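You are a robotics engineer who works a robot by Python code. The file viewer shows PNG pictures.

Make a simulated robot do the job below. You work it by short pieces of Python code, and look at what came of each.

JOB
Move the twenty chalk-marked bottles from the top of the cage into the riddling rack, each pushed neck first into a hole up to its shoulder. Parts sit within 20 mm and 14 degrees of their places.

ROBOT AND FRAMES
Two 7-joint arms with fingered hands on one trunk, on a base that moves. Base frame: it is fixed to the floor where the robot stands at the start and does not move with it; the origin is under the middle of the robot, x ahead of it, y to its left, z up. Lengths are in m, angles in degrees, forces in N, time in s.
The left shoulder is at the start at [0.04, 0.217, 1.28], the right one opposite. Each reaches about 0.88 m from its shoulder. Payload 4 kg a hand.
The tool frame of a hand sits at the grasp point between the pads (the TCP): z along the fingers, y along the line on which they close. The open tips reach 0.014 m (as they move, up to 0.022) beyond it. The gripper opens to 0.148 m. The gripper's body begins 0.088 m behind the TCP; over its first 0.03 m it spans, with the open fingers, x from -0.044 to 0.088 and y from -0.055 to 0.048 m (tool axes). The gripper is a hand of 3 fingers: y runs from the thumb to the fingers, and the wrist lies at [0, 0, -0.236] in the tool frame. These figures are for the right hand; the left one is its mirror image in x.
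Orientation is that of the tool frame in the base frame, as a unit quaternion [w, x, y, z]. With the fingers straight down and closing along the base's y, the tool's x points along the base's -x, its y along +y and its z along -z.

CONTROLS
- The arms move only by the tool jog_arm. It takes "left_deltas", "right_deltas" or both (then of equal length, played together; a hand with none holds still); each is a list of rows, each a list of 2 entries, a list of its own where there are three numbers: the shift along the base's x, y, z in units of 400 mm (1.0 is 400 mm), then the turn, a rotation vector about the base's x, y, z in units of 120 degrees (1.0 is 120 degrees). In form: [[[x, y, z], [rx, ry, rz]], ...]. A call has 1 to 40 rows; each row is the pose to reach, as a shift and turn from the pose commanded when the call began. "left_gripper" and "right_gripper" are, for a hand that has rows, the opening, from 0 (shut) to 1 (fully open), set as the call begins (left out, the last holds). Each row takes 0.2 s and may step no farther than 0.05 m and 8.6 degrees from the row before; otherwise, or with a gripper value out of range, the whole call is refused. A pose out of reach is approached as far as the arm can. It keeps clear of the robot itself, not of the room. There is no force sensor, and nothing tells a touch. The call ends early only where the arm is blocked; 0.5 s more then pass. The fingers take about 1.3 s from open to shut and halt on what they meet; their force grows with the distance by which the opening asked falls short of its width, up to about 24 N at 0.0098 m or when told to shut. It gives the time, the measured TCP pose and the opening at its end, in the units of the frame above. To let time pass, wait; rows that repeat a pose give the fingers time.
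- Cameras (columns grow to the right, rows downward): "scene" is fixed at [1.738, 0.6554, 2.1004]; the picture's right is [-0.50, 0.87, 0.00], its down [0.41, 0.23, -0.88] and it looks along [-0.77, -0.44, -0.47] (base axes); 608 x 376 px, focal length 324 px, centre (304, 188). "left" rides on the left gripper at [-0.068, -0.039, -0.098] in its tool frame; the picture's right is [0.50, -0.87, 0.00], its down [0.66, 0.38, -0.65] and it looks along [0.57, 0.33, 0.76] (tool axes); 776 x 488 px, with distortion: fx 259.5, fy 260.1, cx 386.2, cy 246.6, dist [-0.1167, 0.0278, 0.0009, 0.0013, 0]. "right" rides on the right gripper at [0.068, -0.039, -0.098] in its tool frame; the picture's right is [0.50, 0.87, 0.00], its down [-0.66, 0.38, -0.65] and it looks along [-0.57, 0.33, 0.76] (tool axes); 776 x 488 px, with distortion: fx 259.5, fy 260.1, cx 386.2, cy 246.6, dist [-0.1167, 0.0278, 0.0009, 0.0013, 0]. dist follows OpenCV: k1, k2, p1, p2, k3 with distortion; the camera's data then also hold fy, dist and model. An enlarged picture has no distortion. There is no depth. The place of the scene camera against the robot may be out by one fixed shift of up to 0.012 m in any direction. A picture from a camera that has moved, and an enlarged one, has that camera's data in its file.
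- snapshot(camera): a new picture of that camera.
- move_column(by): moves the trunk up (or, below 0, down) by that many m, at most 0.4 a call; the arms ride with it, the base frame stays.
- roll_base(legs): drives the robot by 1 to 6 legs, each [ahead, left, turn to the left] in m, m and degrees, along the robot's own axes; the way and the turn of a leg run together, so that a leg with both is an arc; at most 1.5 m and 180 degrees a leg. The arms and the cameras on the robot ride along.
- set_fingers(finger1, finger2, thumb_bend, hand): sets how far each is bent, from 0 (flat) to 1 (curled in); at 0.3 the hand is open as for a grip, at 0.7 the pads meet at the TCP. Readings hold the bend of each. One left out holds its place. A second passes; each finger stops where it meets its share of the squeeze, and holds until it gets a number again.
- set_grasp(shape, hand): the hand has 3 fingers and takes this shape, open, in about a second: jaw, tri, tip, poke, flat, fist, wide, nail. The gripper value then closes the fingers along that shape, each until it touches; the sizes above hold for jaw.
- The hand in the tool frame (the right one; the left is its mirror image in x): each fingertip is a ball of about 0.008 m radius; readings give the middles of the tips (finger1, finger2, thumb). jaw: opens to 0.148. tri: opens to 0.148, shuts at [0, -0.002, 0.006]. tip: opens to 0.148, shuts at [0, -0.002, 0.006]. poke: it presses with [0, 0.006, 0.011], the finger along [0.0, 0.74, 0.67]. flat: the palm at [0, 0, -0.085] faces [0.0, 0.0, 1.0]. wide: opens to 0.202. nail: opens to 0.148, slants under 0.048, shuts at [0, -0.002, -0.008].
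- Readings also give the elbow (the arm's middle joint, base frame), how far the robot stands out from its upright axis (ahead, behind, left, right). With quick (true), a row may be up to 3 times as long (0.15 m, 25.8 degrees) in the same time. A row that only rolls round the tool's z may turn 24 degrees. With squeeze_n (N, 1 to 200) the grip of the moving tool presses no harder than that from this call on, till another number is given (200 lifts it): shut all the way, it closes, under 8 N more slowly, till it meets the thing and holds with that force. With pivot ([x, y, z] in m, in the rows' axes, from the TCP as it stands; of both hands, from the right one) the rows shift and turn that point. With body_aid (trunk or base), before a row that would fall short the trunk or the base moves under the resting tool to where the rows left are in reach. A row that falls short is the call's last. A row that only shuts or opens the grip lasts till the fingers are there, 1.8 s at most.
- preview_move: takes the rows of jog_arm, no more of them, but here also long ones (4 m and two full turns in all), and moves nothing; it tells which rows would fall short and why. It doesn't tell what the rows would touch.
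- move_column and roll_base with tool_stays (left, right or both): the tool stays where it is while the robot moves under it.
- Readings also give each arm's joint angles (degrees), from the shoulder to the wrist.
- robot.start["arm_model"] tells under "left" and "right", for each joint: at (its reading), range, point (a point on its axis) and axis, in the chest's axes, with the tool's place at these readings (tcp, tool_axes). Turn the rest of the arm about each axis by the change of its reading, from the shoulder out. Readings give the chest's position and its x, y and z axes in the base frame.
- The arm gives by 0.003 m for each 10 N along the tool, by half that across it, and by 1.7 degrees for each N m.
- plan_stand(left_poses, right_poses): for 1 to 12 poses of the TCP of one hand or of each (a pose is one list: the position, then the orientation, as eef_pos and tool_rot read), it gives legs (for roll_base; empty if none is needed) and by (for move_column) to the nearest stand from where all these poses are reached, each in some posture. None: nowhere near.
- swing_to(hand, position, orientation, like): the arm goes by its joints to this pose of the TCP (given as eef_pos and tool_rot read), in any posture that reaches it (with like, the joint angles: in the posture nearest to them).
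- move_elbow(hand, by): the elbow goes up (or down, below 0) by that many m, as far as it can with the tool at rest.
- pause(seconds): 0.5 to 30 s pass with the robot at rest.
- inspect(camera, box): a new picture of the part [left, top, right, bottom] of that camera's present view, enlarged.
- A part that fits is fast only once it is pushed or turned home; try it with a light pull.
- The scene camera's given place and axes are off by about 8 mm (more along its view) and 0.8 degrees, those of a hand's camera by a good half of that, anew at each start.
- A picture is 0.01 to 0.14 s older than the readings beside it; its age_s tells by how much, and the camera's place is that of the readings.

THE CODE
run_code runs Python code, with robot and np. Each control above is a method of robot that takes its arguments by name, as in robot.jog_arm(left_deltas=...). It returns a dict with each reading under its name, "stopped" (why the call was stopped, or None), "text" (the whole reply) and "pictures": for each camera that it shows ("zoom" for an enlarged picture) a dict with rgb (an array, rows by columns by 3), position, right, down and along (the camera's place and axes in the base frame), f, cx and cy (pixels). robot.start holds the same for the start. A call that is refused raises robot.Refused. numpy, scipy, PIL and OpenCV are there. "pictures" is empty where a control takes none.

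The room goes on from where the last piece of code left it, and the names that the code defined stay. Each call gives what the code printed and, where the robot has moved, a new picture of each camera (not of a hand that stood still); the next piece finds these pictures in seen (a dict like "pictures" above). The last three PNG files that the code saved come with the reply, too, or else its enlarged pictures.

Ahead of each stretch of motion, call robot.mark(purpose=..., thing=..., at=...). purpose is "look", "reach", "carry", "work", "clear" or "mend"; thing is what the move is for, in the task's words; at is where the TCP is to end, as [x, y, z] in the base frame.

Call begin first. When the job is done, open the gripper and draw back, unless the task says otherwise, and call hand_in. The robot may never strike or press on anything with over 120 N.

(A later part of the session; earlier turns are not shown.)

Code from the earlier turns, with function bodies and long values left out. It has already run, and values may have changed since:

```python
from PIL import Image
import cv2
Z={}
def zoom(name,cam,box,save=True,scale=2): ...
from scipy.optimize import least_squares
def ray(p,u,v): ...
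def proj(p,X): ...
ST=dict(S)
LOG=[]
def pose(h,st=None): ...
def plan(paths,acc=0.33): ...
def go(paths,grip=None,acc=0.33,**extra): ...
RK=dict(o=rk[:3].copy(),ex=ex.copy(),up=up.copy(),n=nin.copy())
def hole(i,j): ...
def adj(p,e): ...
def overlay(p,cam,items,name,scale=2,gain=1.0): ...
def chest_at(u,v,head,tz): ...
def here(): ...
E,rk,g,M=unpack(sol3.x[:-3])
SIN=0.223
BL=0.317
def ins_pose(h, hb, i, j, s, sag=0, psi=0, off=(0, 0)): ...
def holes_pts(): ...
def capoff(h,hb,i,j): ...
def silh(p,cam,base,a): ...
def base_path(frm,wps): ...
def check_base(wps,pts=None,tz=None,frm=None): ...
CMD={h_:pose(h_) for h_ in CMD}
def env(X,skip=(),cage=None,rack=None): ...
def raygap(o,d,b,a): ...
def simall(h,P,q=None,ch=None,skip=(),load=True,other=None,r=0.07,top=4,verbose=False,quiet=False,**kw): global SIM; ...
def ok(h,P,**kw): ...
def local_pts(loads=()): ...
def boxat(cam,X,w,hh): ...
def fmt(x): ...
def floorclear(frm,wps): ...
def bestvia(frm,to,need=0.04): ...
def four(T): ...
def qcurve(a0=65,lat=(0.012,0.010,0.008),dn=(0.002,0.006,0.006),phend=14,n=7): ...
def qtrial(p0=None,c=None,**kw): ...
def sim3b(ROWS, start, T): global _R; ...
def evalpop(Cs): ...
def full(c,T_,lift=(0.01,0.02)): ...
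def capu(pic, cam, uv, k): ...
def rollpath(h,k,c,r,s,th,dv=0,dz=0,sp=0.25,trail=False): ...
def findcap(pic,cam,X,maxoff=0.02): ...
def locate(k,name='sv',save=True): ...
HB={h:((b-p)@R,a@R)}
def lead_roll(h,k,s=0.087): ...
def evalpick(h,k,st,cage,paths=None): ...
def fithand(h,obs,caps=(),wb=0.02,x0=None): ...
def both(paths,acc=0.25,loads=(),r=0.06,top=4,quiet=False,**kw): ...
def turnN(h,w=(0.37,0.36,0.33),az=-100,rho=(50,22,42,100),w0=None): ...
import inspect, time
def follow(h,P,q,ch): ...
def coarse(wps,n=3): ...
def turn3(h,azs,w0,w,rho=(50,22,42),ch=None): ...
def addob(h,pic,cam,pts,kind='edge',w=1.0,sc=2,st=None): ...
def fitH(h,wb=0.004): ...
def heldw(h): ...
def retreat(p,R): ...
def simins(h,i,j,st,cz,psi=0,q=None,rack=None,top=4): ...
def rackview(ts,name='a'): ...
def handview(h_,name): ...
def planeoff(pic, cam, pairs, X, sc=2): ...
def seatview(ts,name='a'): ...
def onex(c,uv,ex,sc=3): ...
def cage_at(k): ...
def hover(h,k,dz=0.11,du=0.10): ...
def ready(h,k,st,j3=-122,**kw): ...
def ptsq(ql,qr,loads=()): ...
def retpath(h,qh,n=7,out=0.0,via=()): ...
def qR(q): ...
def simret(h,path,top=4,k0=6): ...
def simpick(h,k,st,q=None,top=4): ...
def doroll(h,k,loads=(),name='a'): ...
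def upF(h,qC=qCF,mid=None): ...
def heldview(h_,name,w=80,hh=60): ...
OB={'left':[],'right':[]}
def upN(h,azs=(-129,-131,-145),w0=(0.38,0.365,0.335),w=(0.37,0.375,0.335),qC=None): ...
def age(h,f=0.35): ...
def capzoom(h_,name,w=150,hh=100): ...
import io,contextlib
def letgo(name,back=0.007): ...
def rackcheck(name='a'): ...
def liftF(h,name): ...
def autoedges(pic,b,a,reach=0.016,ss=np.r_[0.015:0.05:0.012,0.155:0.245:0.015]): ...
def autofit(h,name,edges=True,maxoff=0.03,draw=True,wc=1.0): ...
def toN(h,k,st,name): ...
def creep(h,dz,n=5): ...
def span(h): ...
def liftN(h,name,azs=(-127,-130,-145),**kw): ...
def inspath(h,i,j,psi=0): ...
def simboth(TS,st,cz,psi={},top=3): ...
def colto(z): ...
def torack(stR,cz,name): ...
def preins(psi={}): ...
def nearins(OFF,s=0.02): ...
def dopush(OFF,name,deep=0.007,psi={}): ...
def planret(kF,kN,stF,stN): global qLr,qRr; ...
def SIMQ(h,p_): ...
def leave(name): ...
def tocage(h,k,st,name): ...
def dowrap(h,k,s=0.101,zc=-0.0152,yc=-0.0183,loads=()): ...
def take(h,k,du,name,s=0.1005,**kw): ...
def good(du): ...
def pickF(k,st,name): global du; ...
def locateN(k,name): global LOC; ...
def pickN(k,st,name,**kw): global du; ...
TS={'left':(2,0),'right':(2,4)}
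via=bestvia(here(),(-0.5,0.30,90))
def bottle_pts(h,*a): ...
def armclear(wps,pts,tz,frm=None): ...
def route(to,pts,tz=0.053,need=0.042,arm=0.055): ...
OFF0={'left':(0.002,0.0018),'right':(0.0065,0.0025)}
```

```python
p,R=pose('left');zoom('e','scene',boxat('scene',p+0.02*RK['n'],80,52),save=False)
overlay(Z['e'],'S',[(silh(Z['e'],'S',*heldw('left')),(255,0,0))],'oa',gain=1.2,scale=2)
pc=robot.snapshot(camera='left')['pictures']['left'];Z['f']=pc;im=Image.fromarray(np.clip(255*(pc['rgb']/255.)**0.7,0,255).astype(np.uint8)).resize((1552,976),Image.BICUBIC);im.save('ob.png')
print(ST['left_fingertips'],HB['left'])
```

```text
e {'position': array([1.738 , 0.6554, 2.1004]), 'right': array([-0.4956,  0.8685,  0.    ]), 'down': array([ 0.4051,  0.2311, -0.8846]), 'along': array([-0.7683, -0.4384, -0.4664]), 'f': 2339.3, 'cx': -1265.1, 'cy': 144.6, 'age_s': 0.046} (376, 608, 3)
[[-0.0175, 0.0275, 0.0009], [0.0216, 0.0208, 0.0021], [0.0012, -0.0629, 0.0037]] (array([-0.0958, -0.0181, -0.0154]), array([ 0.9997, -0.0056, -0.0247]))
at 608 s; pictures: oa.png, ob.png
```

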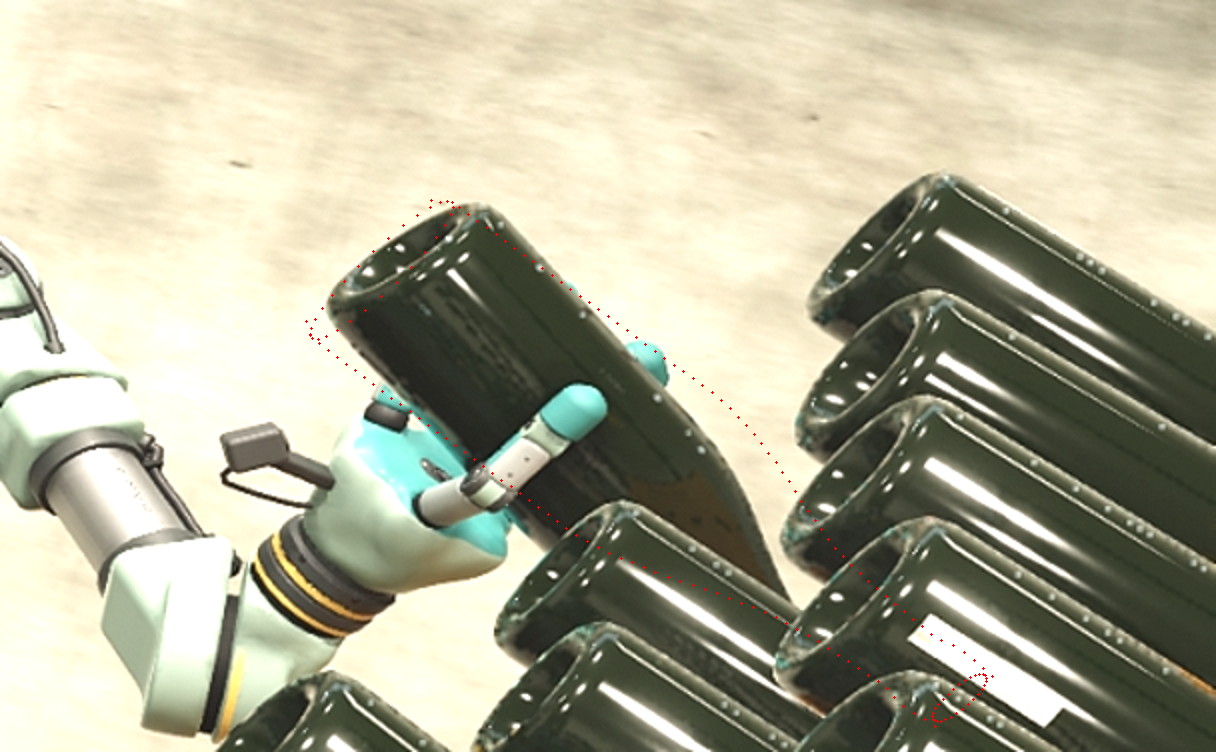

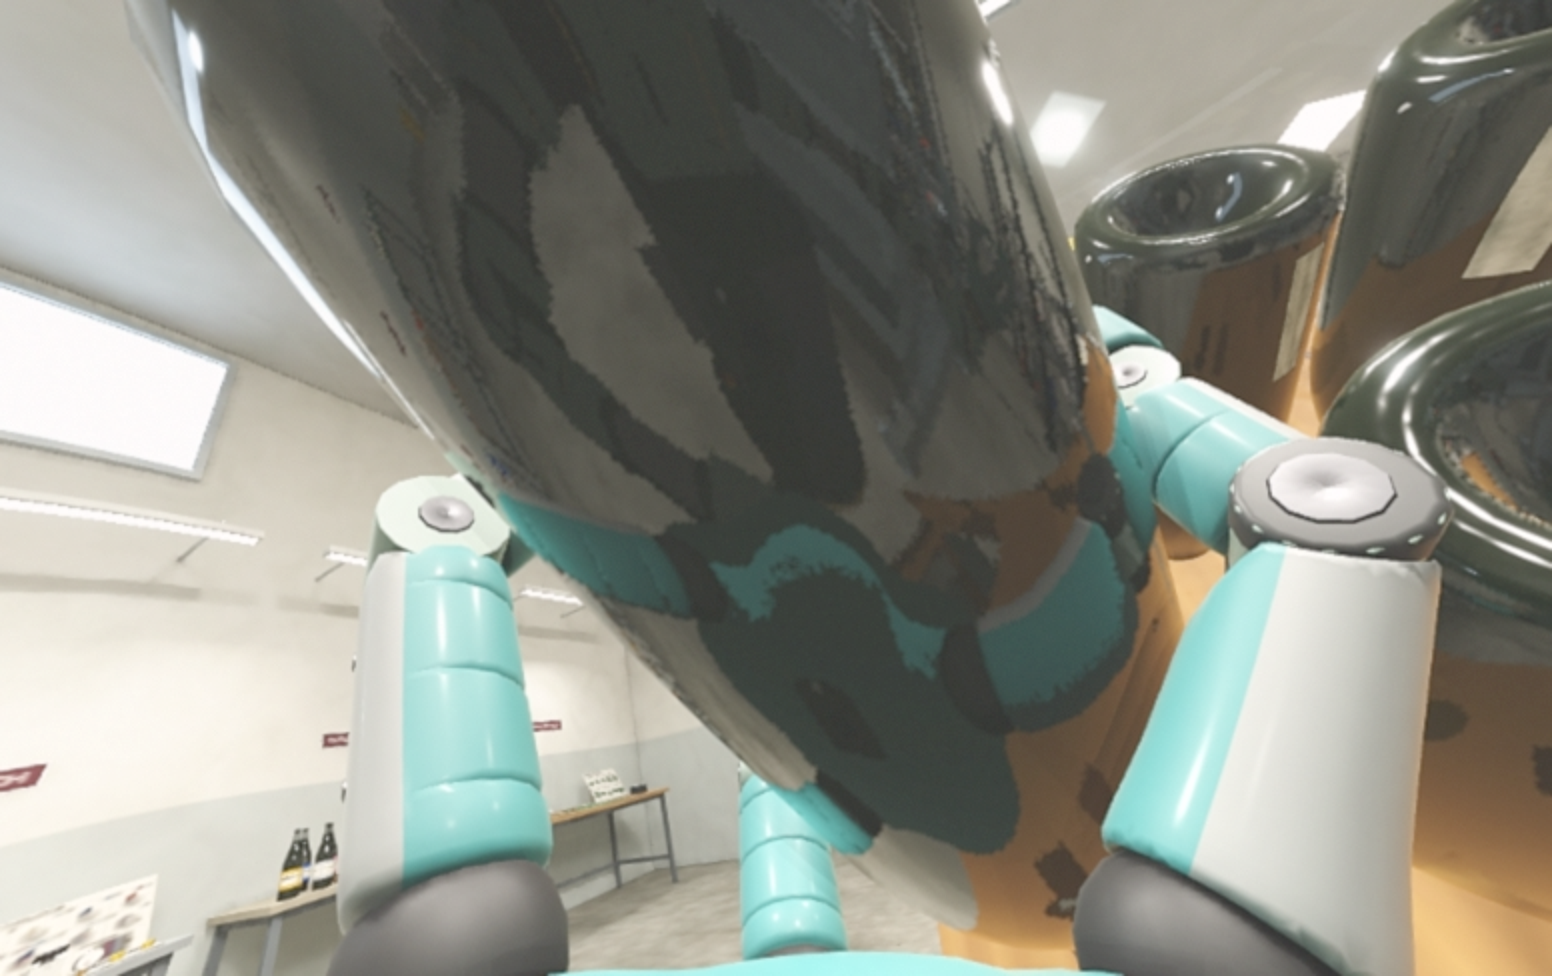

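```python
def mkhb(h,s0,yc,zc,ty,tz):
    a=np.array([1. if h=='left' else -1.,np.sin(np.radians(ty)),np.sin(np.radians(tz))]);a/=np.linalg.norm(a);return np.array([0,yc,zc])-s0*a,a
SL=[(mkhb('left',.0986,-.0197,-.0184,.7,1.7),[(85,95),(150,160),(215,218),(290,280),(375,350),(555,0),(562,100),(568,160),(574,290),(570,355),(495,408)],(523,398)),
    (mkhb('left',.0965,-.0205,-.0175,0,-1.4),[(100,125),(160,172),(235,230),(300,285),(398,360),(533,0),(550,100),(560,150),(578,290),(577,360),(500,418)],(535,404)),
    (mkhb('left',.0978,-.0215,-.0193,1.4,-.1),[(90,135),(160,190),(240,258),(300,303),(390,368),(535,0),(552,100),(563,160),(577,290),(574,365),(495,424)],(530,409))]
pc=Z['f'];p,R=pose('left')
def tray(e,uv):
    o,d=ray(adj(pc,e),*uv);return (o-p)@R,d@R
Xf=[p+R@x for x in([0.255,-0.018,-0.02],[0.255,0.1,-0.03],[0.3,-0.1,0.1],[0,0,0.4])];uf=[proj(adj(pc,E['L']),x)[0] for x in Xf]
def rs(x):
    e=(x-100)*0.001;r=[]
    for hb,pts,cap in SL:
        r+=[raygap(*tray(e,uv),*hb)*1000 for uv in pts];o,d=tray(e,cap);r+=list(np.cross(hb[0]+hb[1]*(BL-0.005)-o,d)*500)
    for X,u in zip(Xf,uf): r+=list((proj(adj(pc,e),X)[0]-u)*0.7)
    return np.array(r+list((e-E['L'])*[100,100,100,100,100,100]))
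x0=100+1000*E['L'];print(np.round(rs(x0)[:42],1));s_=least_squares(rs,x0,diff_step=2e-3,loss='soft_l1');EL2=(s_.x-100)*0.001;print(EL2.round(4),np.round(s_.fun,1))
```

```text
[-2.  -0.8 -0.7 -0.9 -0.3 -1.7 -2.2 -2.3 -2.8 -2.4 -2.6 -0.1 -0.1  0.3  3.8  3.   1.5  0.8 -1.6 -2.9 -3.2 -3.  -2.8 -2.  -0.9  0.6 -2.2 -2.   4.9
  4.4  4.2  3.4  1.7 -6.2 -5.8 -5.2 -4.  -2.4  1.3  0.3  1.  -1.4]
[-0.002  -0.0024  0.0062 -0.0008 -0.0127  0.0009] [-3.7 -2.4 -2.2 -2.3 -1.5  1.9  1.1  0.9 -0.3 -0.1 -1.8 -0.1  0.2  0.2  2.2  1.5 -0.1 -0.6 -2.9  0.6  0.   0.1 -0.3  0.3 -0.2  0.6 -1.9 -2.2  3.5
  3.   2.8  2.   0.5 -2.6 -2.5 -2.  -1.4 -0.1  1.9  0.3  1.2 -1.6 -0.  -0.3 -0.  -0.3  0.6 -0.5 -0.4  0.2  0.4  0.1 -0.1  0.1 -1.1  0.5]
at 608 s; pictures: none, as the robot has not moved
```

```python
hb0=HB['left'];EL1=E['L'].copy()
ptsL=[(225,200),(300,292),(400,410),(470,478),(580,590),(680,700),(780,785),(860,868),(945,922),(1040,948),(975,5),(1030,135),(1085,290),(1150,520),(1175,610)]
for e,w in((EL1,0.4),(EL2,0.4),(EL2,0.05)):
    E['L']=e;OB['left']=[];HB['left']=mkhb('left',0.095,-0.0195,-0.023,0,-13)
    addob('left',Z['e'],'S',[(510,225),(570,290),(680,405),(735,480),(770,555),(345,345),(385,387),(540,545),(400,235),(360,266)],w=0.7)
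    addob('left',Z['f'],'L',ptsL,w=w);fitH('left')
    print('   ',np.round([raygap(o,d,*HB['left'])*1000 for _,o,d,_ in OB['left']],1))
E['L']=EL1
overlay(Z['e'],'S',[(silh(Z['e'],'S',*heldw('left')),(255,0,0))],'oa',gain=1.2,scale=2);capoff('left',HB['left'],2,0)
```

```text
left s0 0.0895 yc,zc [-0.0156 -0.0245] tilt y,z [ -2.3 -11.4] cap [ 0.2229 -0.0248 -0.0694] rms 0.5
    [ 0.2 -0.3  0.1 -1.4 -0.7  1.2  1.  -1.3 -0.3 -1.1 -0.7 -0.1  0.2 -0.5 -1.  -0.2 -1.5 -0.5 -1.  -0.6 -1.8 -1.3 -1.2 -1.5 -1.2]
left s0 0.0896 yc,zc [-0.0177 -0.0241] tilt y,z [ -1.9 -11.5] cap [ 0.2227 -0.0251 -0.0696] rms 0.4
    [ 0.5  0.   0.4 -1.2 -0.6  0.8  0.6 -1.6 -0.1 -0.9 -0.3  0.3  0.6 -0.1 -0.7  0.1 -1.3 -0.4 -0.4  0.3 -0.7 -0.3 -0.3 -0.7 -0.5]
left s0 0.0895 yc,zc [-0.0191 -0.0237] tilt y,z [ -0.2 -12. ] cap [ 0.2225 -0.0198 -0.0712] rms 0.4
    [ 0.6  0.1  0.4 -1.1 -0.3  0.6  0.4 -1.7 -0.1 -0.9  3.1  3.5  3.4  2.4  1.3  1.4 -0.7 -0.6 -0.9 -0.3 -3.5 -2.7 -2.2 -1.8 -1. ]
cap vs hole mm (right, up, in) [ -2.  -47.6 -30.7] axis deg [-0.1 -8.6]
at 608 s; pictures: oa.png
```

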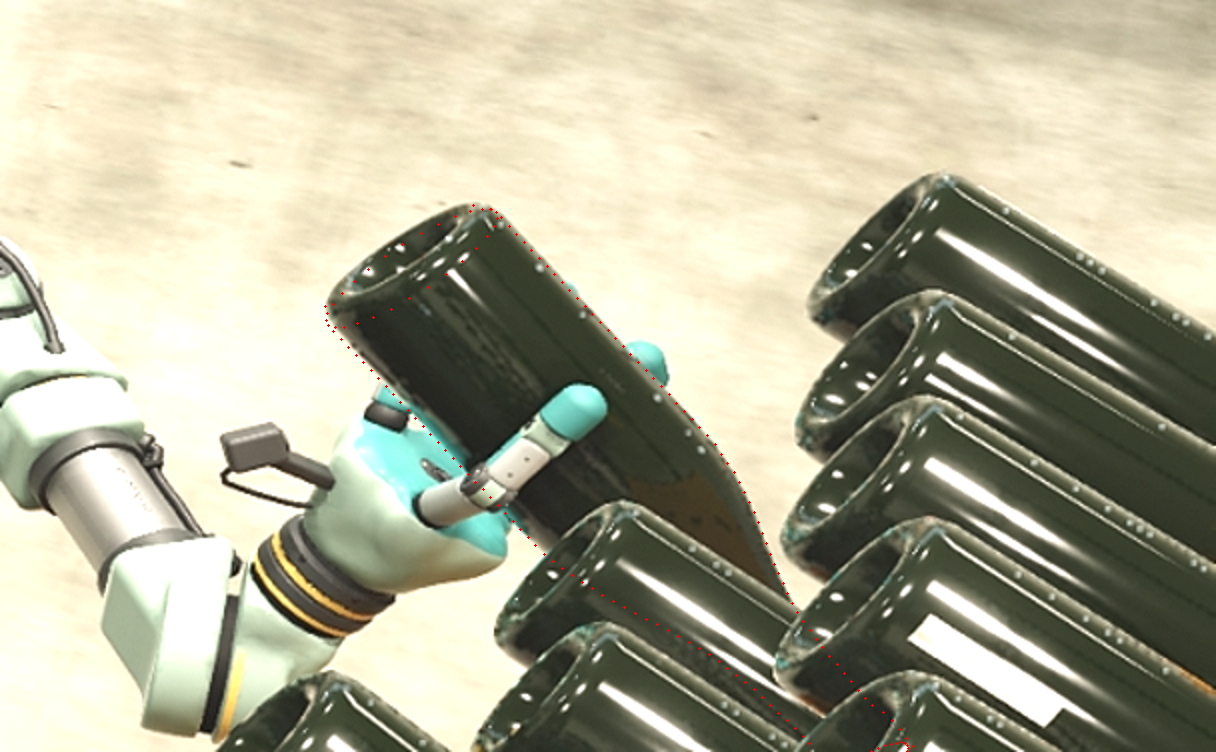

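```python
HB['left']=mkhb('left',0.0896,-0.018,-0.0241,-1.6,-11.6)
def push(h,hb,i,j,off=(0,0),deep=0.009,psi=0,sg=(2,3.5,4)):
    return [(*ins_pose(h,hb,i,j,BL+0.014,sag=sg[0],off=off,psi=psi),0.2,0.008),(*ins_pose(h,hb,i,j,BL-0.025,sag=sg[0],off=off,psi=psi),0.22,0.01),(*ins_pose(h,hb,i,j,SIN+0.012,sag=sg[1],off=off,psi=psi),0.3,0.005),(*ins_pose(h,hb,i,j,SIN-deep,sag=sg[2],off=off,psi=psi),0.12)]
for psi in(0,10,18):
    for sg in((0,0,0),(-2,-2,-2)):
        pu=push('left',HB['left'],2,0,OFF0['left'],0.007,psi,sg);print(psi,sg,end=' ')
        P=coarse([pose('left')]+pu+retreat(*pu[-1][:2]));simall('left',P,load=False,r=0.055,cage=(),top=4)
```

```text
0 (0, 0, 0) {'deg': [70, 47, -95, 101, 48, 118, -6], 'err': 0.0001, 'margin': (40.8, 4, 3), 'dq': 22, 'n': 10, 'elb': [-0.97, 0.59, 0.84], 'clear': [('hand-r21', (0.012, 1, 25)), ('arm-board', (0.022, 3, 9)), ('hand-board', (0.022, 3, 33)), ('hand-r30', (0.056, 0, 0))]}
0 (-2, -2, -2) {'deg': [71, 48, -96, 102, 51, 117, -5], 'err': 0.0001, 'margin': (41.7, 4, 9), 'dq': 21, 'n': 10, 'elb': [-0.98, 0.59, 0.84], 'clear': [('hand-r21', (0.012, 3, 25)), ('arm-board', (0.029, 3, 9)), ('hand-board', (0.03, 4, 33)), ('hand-r30', (0.05, 0, 0))]}
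10 (0, 0, 0) {'deg': [75, 50, -101, 99, 48, 112, 5], 'err': 0.0001, 'margin': (37.3, 4, 3), 'dq': 23, 'n': 10, 'elb': [-0.99, 0.58, 0.86], 'clear': [('hand-r21', (0.018, 1, 25)), ('arm-board', (0.022, 3, 9)), ('hand-board', (0.022, 3, 33)), ('hand-r30', (0.046, 0, 0))]}
10 (-2, -2, -2) {'deg': [76, 51, -102, 101, 51, 110, 5], 'err': 0.0001, 'margin': (41.1, 3, 3), 'dq': 22, 'n': 10, 'elb': [-0.99, 0.58, 0.87], 'clear': [('hand-r21', (0.017, 1, 25)), ('arm-board', (0.029, 3, 9)), ('hand-board', (0.029, 3, 33)), ('hand-r30', (0.04, 0, 0))]}
18 (0, 0, 0) {'deg': [79, 53, -106, 97, 46, 107, 13], 'err': 0.0001, 'margin': (31.9, 4, 4), 'dq': 24, 'n': 11, 'elb': [-1.0, 0.58, 0.88], 'clear': [('arm-board', (0.022, 4, 9)), ('hand-board', (0.022, 4, 33)), ('hand-r21', (0.023, 5, 22)), ('hand-r30', (0.039, 1, 0))]}
18 (-2, -2, -2) {'deg': [80, 53, -106, 99, 49, 105, 14], 'err': 0.0001, 'margin': (36.3, 4, 4), 'dq': 23, 'n': 11, 'elb': [-1.0, 0.57, 0.88], 'clear': [('hand-r21', (0.022, 5, 22)), ('arm-board', (0.029, 5, 9)), ('hand-board', (0.029, 4, 33)), ('hand-r30', (0.032, 1, 0))]}
at 608 s; pictures: none, as the robot has not moved
```

```python
OFF={'left':(0.002,0.002),'right':(0.0072,0.0027)};hb=HB['left']
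paths={'left':[(*ins_pose('left',hb,2,0,BL+0.02,sag=0.5,off=OFF['left'],psi=5),0.3,0.005),(*ins_pose('left',hb,2,0,BL-0.010,sag=0.5,off=OFF['left'],psi=5),0.12)],
       'right':push('right',HB['right'],2,4,OFF['right'],deep=0.006)}
both(paths,acc=0.15,r=0.055,top=3,cage=())
robot.mark(purpose='work',thing='bottles 9 and 10 into the rack',at=[float(x) for x in paths['right'][-1][0]])
r=go(paths,acc=0.15)
for h_,t in TS.items(): capoff(h_,HB[h_],*t)
print(ST['chest position'],LOG[-2]['chest position'],ST['left_fingertips'])
p,R=pose('left');zoom('e','scene',boxat('scene',p+0.02*RK['n'],80,52),save=False);overlay(Z['e'],'S',[(silh(Z['e'],'S',*heldw('left')),(255,0,0))],'ob',gain=1.2,scale=2)
seatview({'r':(2,4)})
```

```text
{'deg': [84, 39, -100, 79, 62, 106, 17], 'err': 0.0001, 'margin': (45.3, 4, 0), 'dq': 2, 'n': 14, 'elb': [-0.93, 0.64, 0.9], 'clear': [('hand-r21', (0.014, 11, 25)), ('hand-r30', (0.052, 6, 0)), ('hand-r31', (0.091, 13, 20))]}
{'deg': [79, 27, -99, 48, 69, 102, 37], 'err': 0.0, 'margin': (46.1, 4, 13), 'dq': 6, 'n': 14, 'elb': [-0.15, 0.67, 0.86], 'clear': [('hand-r23', (0.022, 3, 25)), ('arm-board', (0.033, 13, 9)), ('hand-board', (0.033, 13, 33))]}
left C [-0.7632  0.9379  1.0464] err(tool) mm [1.1 2.6 0.3] deg [ 0.28 -0.15  0.18] w 0.0769 q [82.9, 38.4, -99.2, 76.9, 61.4, 105.7, 18.1] elb [-0.9319  0.6369  0.8964] t 612.1
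right C [-0.2266  1.0159  1.009 ] err(tool) mm [15.9 -3.8  7.9] deg [-0.04 -1.43  1.03] w 0.0743 q [79.5, 30.4, -97.8, 56.3, 70.8, 99.3, 34.5] elb [-0.1332  0.6574  0.8724] t 612.1
cap vs hole mm (right, up, in) [ 2.5  3.9 13.9] axis deg [-0.2  0.7]
cap vs hole mm (right, up, in) [ 1.2 12.  84.5] axis deg [-1.   2.5]
[-0.4901, 0.3291, 0.9363] [-0.4875, 0.3362, 0.9342] [[-0.0175, 0.0275, 0.0009], [0.0216, 0.0208, 0.0021], [0.0012, -0.0629, 0.0037]]
e {'position': array([1.738 , 0.6554, 2.1004]), 'right': array([-0.4956,  0.8685,  0.    ]), 'down': array([ 0.4051,  0.2311, -0.8846]), 'along': array([-0.7683, -0.4384, -0.4664]), 'f': 2339.3, 'cx': -1315.7, 'cy': 122.9, 'age_s': 0.056} (376, 608, 3)
a {'position': array([1.738 , 0.6554, 2.1004]), 'right': array([-0.4956,  0.8685,  0.    ]), 'down': array([ 0.4051,  0.2311, -0.8846]), 'along': array([-0.7683, -0.4384, -0.4664]), 'f': 1900.6, 'cx': -1047.2, 'cy': -164.5, 'age_s': 0.087} (376, 608, 3)
at 615 s; pictures: scene, right, left, ob.png, oa.png
```

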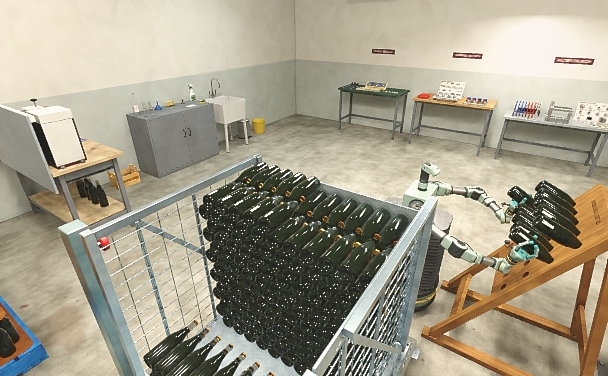

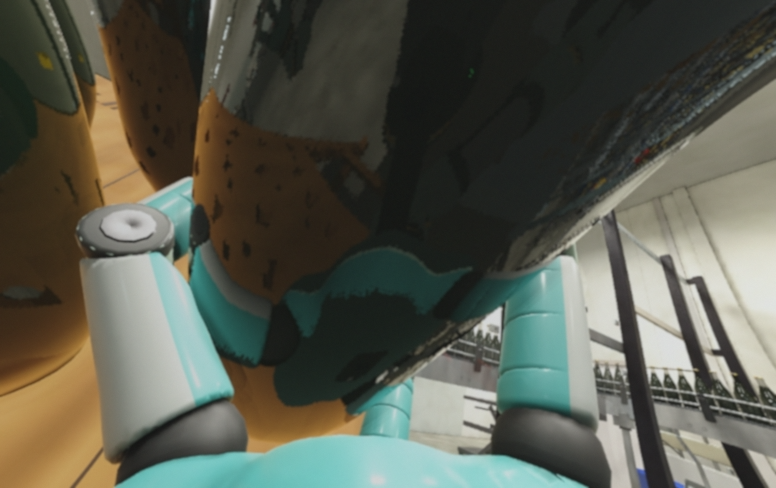

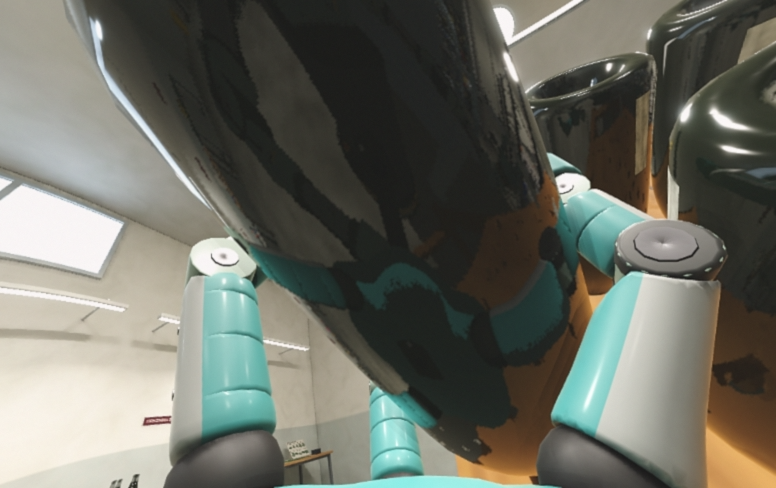

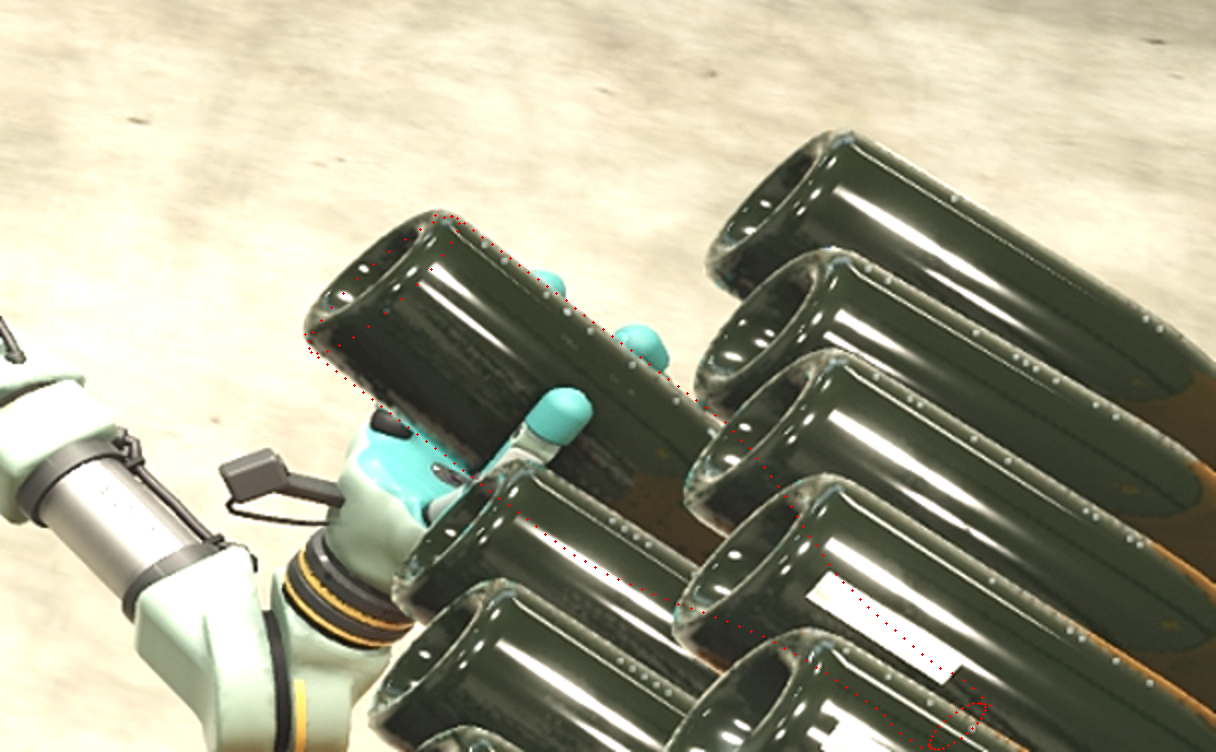

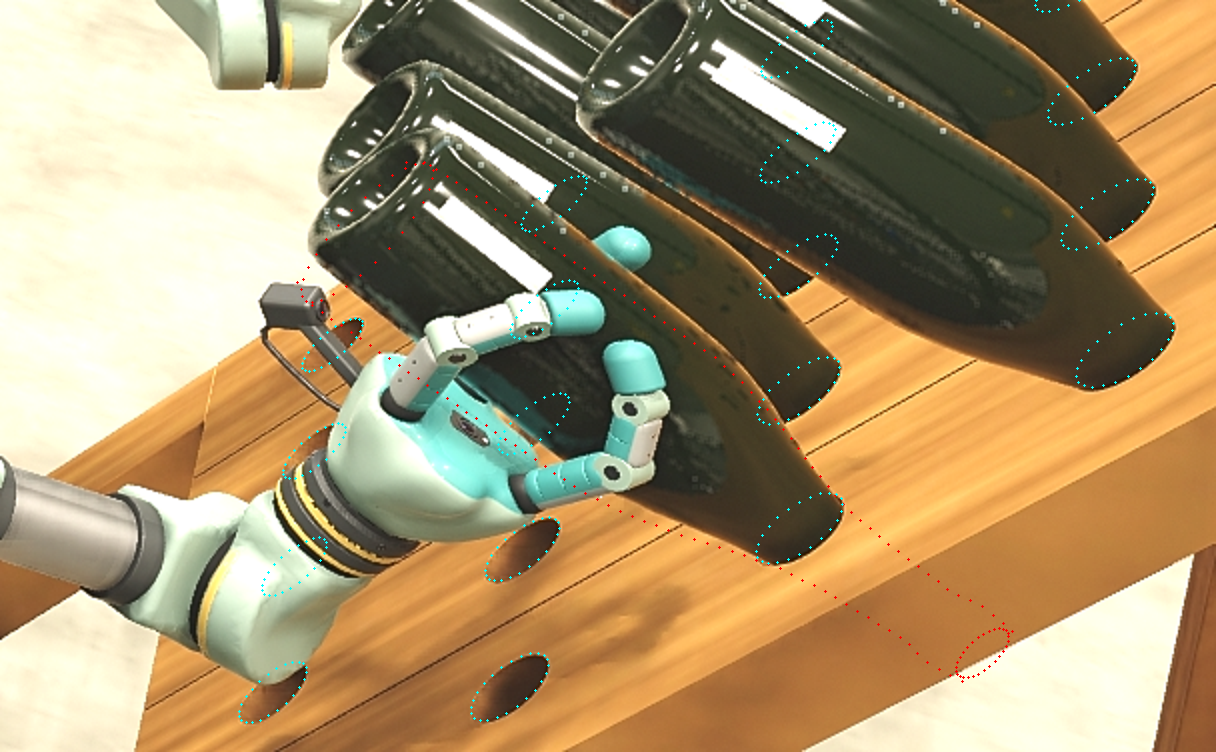

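```python
pr,Rr=pose('right')
paths={'left':[(*ins_pose('left',hb,2,0,BL-0.074,sag=1,off=OFF['left'],psi=5),0.25)],'right':[(pr-0.021*RK['n'],Rr,0.15)]}
robot.mark(purpose='mend',thing='bottle 10, caught on the rim',at=[float(x) for x in pr-0.006*RK['n']])
r=go(paths,acc=0.15)
for h_,t in TS.items(): capoff(h_,HB[h_],*t)
print(ST['chest position'],ST['left_fingertips'],ST['right_fingertips'])
def mouth(t,name='a',h_=None):
    with contextlib.redirect_stdout(io.StringIO()): zoom(name,'scene',boxat('scene',hole(*t)-0.05*RK['n'],50,34),save=False)
    overlay(Z[name],'S',[(holes_pts(),(0,255,255))]+([(silh(Z[name],'S',*heldw(h_)),(255,0,0))] if h_ else []),'o'+name,gain=1.5,scale=2)
mouth((2,4),'a','right')
```

```text
left C [-0.7664  0.9866  1.0139] err(tool) mm [-0.9  4.2 -1.3] deg [ 0.08 -0.17  0.25] w 0.0765 q [80.7, 30.5, -100.5, 58.6, 59.9, 109.2, 26.8] elb [-0.8871  0.66    0.8763] t 618.2
right C [-0.2256  1.0064  1.0063] err(tool) mm [ 2.4 -2.5 -0.1] deg [-0.05  0.13  0.12] w 0.0762 q [79.3, 32.8, -97.0, 61.3, 68.2, 101.7, 29.9] elb [-0.1218  0.655   0.8762] t 618.2
cap vs hole mm (right, up, in) [ 0.2  1.6 72.4] axis deg [-0.  1.]
cap vs hole mm (right, up, in) [ 5.6 10.9 78.4] axis deg [-0.   4.1]
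[-0.4878, 0.3382, 0.9358] [[-0.0175, 0.0275, 0.0009], [0.0216, 0.0208, 0.0021], [0.0012, -0.0629, 0.0037]] [[0.0139, 0.0222, -0.0001], [-0.011, 0.0218, -0.0006], [0.0005, -0.062, 0.0032]]
at 619 s; pictures: scene, right, left, oa.png
```

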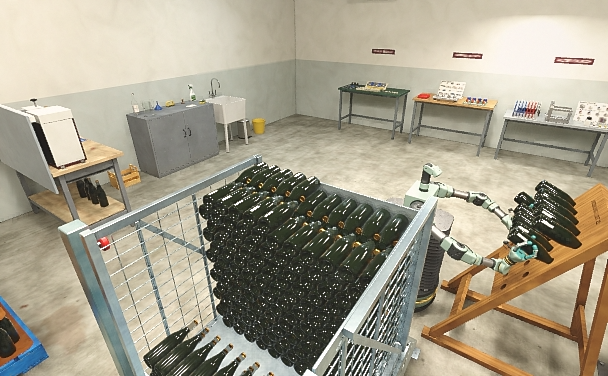

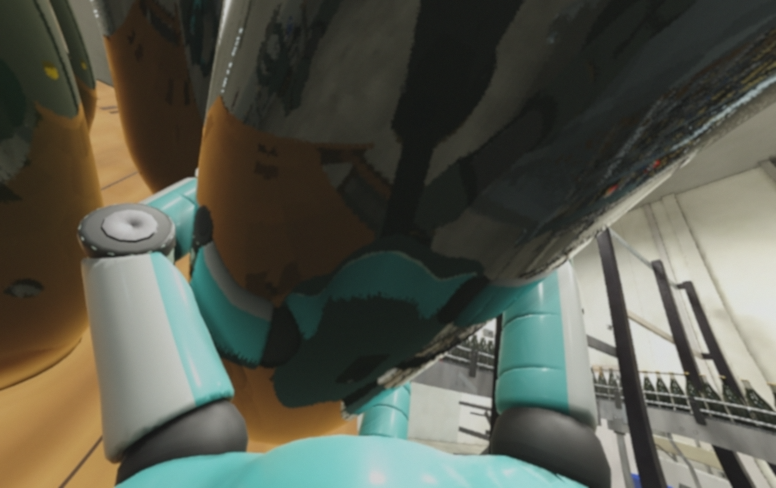

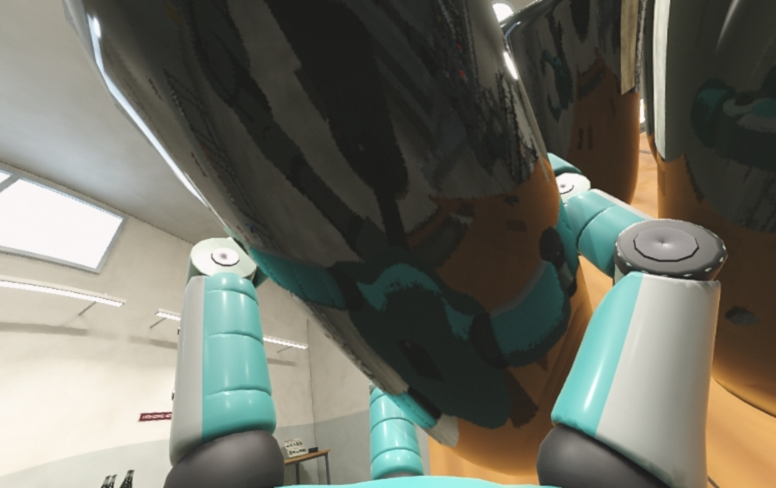

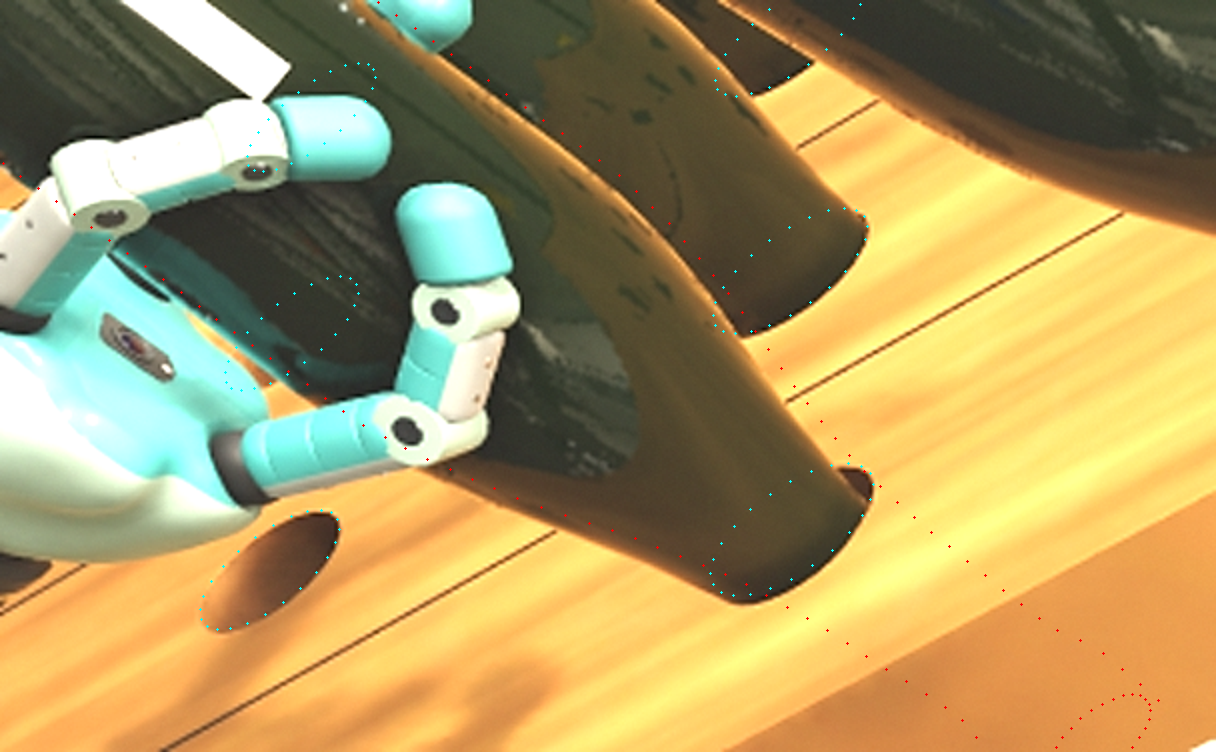

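```python
import inspect
robot.mark(purpose='mend',thing='bottle 10 into the rack',at=[float(x) for x in pose('right')[0]+0.003*RK['up']+0.022*RK['n']])
p,R=pose('right')
r=go({'right':[(p+0.003*RK['up'],R,0.03)]},acc=0.1)
capoff('right',HB['right'],2,4);mouth((2,4),'a','right')
```

```text
right C [-0.2258  1.0085  1.008 ] err(tool) mm [ 1.4 -2.8 -0.7] deg [-0.1  -0.37  0.55] w 0.0761 q [79.5, 32.8, -97.0, 61.4, 68.7, 101.2, 30.6] elb [-0.1217  0.6538  0.8727] t 621.1
cap vs hole mm (right, up, in) [ 3.7 11.5 79.1] axis deg [-0.5  3.6]
at 622 s; pictures: scene, oa.png
```

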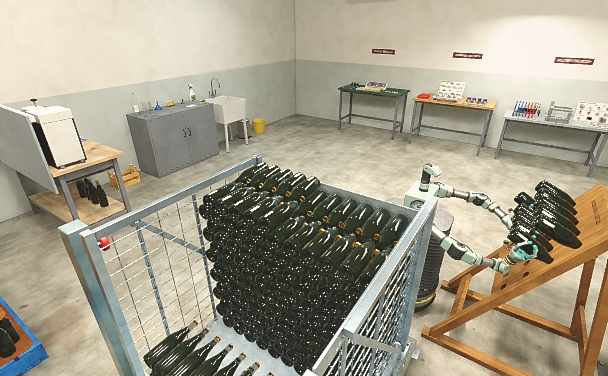

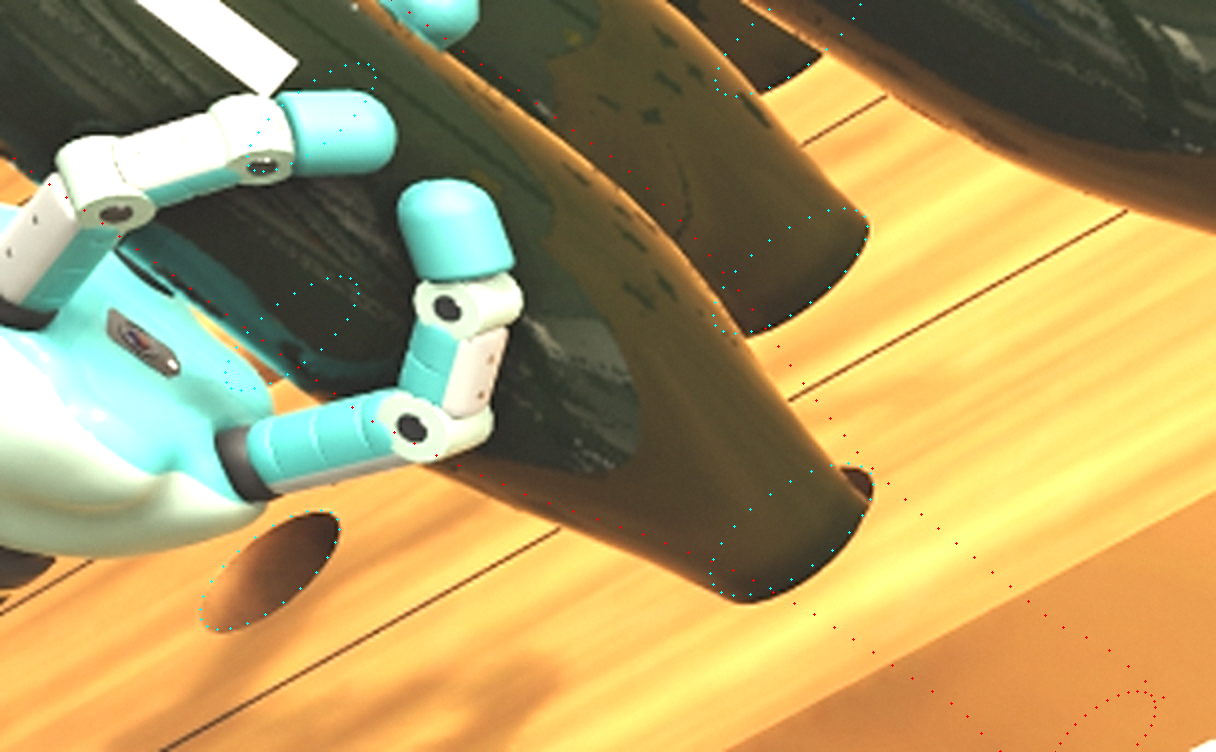

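```python
p,R=pose('right')
print(CMD['right'][0]-p)
r=go({'right':[(p+0.003*RK['up'],R,0.03)]},acc=0.1)
capoff('right',HB['right'],2,4);mouth((2,4),'a','right')
```

```text
[0.0029 0.0013 0.    ]
right C [-0.2256  1.0095  1.01  ] err(tool) mm [ 1.6 -2.6 -1.5] deg [-0.09 -0.68  0.55] w 0.0754 q [79.8, 32.8, -96.9, 61.6, 69.4, 100.4, 30.7] elb [-0.1202  0.6538  0.8756] t 626.8
cap vs hole mm (right, up, in) [ 4.  12.5 78.8] axis deg [-0.5  3.3]
at 628 s; pictures: scene, oa.png
```

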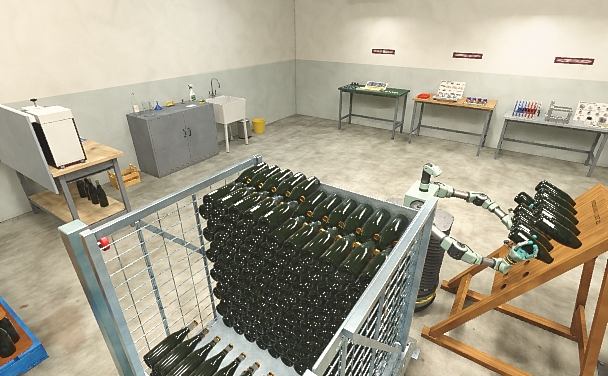

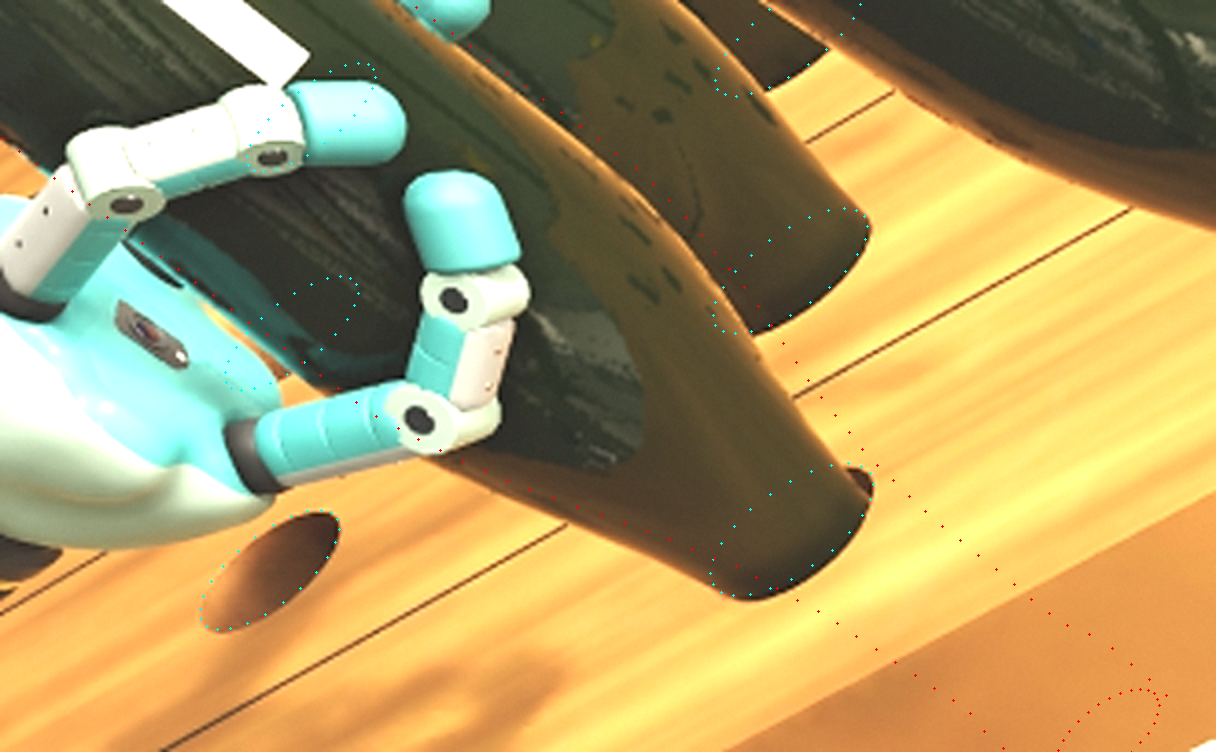

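```python
from PIL import Image
pic=Z['a'];c=adj(pic,E['S']);g=proj(c,hole(2,4))[0];print(g,pic['rgb'].shape)
im=pic['rgb'];x0,y0=int(g[0])-70,int(g[1])-70
sub=cv2.resize(im[y0:y0+120,x0:x0+140],None,fx=7,fy=7,interpolation=cv2.INTER_CUBIC)
sub=np.clip(sub*1.4,0,255).astype(np.uint8).copy()
# model neck centred in the hole at several depths
b_,a_=heldw('right')
for dd,col in((0.0,(255,0,0)),):
    a0=a_;s=BL-0.079;b0=hole(2,4)-a0*s
    P=silh(pic,'S',b0,a0);uv=proj(c,P)
    for u,v in uv:
        cv2.circle(sub,(int((u+0.5-x0)*7),int((v+0.5-y0)*7)),2,col,-1)
for u,v in proj(c,holes_pts()): cv2.circle(sub,(int((u+0.5-x0)*7),int((v+0.5-y0)*7)),2,(0,255,255),-1)
Image.fromarray(sub).save('m.png')
```

```text
[395.6256 264.8338] (376, 608, 3)
at 628 s; pictures: m.png
```

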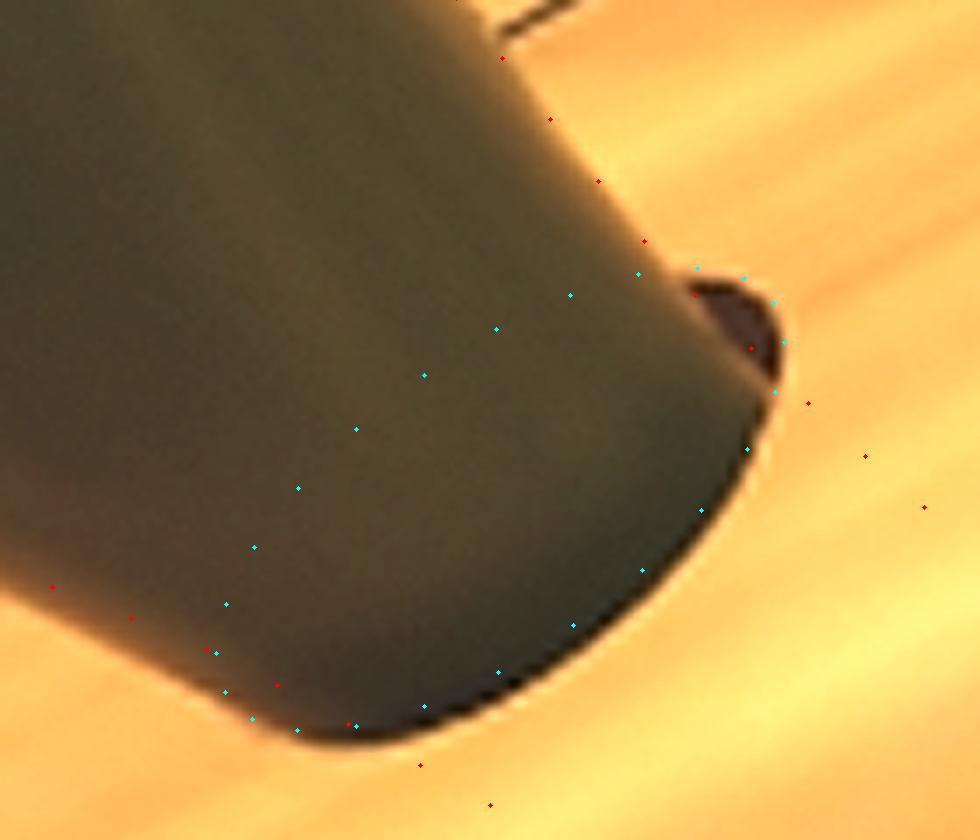

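```python
p,R=pose('right');hb=HB['left']
tL=ins_pose('left',hb,2,0,SIN-0.007,sag=1,off=OFF['left'],psi=5)
print(np.round(1000*np.array([(tL[0]-pose('left')[0])@RK[k_] for k_ in('ex','up','n')]),1))
paths={'right':[(p+0.021*RK['n'],R,0.12)],'left':[(*tL,0.12)]}
P=plan(paths,0.15)
for h_ in P: ok(h_,P[h_],load=False,r=0.055,top=3,cage=())
robot.mark(purpose='work',thing='bottles 9 and 10 into the rack',at=[float(x) for x in tL[0]])
r=go(paths,acc=0.15)
with contextlib.redirect_stdout(io.StringIO()): seatview(TS,'b')
for h_,t in TS.items(): capoff(h_,HB[h_],*t)
mouth((2,4),'a','right')
```

```text
[ 1.3  2.2 29.4]
{'deg': [79, 28, -98, 50, 70, 100, 37], 'err': 0.0, 'margin': (47.6, 4, 5), 'dq': 4, 'n': 6, 'elb': [-0.15, 0.67, 0.87], 'clear': [('hand-r23', (0.021, 5, 25)), ('arm-board', (0.035, 5, 9)), ('hand-board', (0.036, 5, 33))]}
{'deg': [79, 22, -102, 40, 61, 110, 37], 'err': 0.0, 'margin': (38.4, 4, 5), 'dq': 4, 'n': 6, 'elb': [-0.84, 0.68, 0.86], 'clear': [('hand-r21', (0.016, 3, 25)), ('arm-board', (0.019, 5, 9)), ('hand-board', (0.019, 5, 33))]}
right C [-0.2251  1.0165  1.0114] err(tool) mm [16.9 -2.3  4.3] deg [-0.09 -1.61  0.79] w 0.0754 q [79.6, 30.5, -97.2, 56.2, 70.8, 98.3, 35.0] elb [-0.1315  0.6579  0.8726] t 630.5
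left C [-0.7638  1.0085  1.0053] err(tool) mm [-6.6  3.3  1.4] deg [-0.07 -0.2   0.08] w 0.0768 q [79.1, 23.1, -101.4, 42.1, 61.1, 109.0, 36.4] elb [-0.842   0.6749  0.8646] t 630.5
cap vs hole mm (right, up, in) [ 3.6  5.  95.5] axis deg [0.2 1. ]
cap vs hole mm (right, up, in) [ 3.5 13.7 83.8] axis deg [-0.7  2.4]
at 633 s; pictures: scene, right, left, ob.png, oa.png
```

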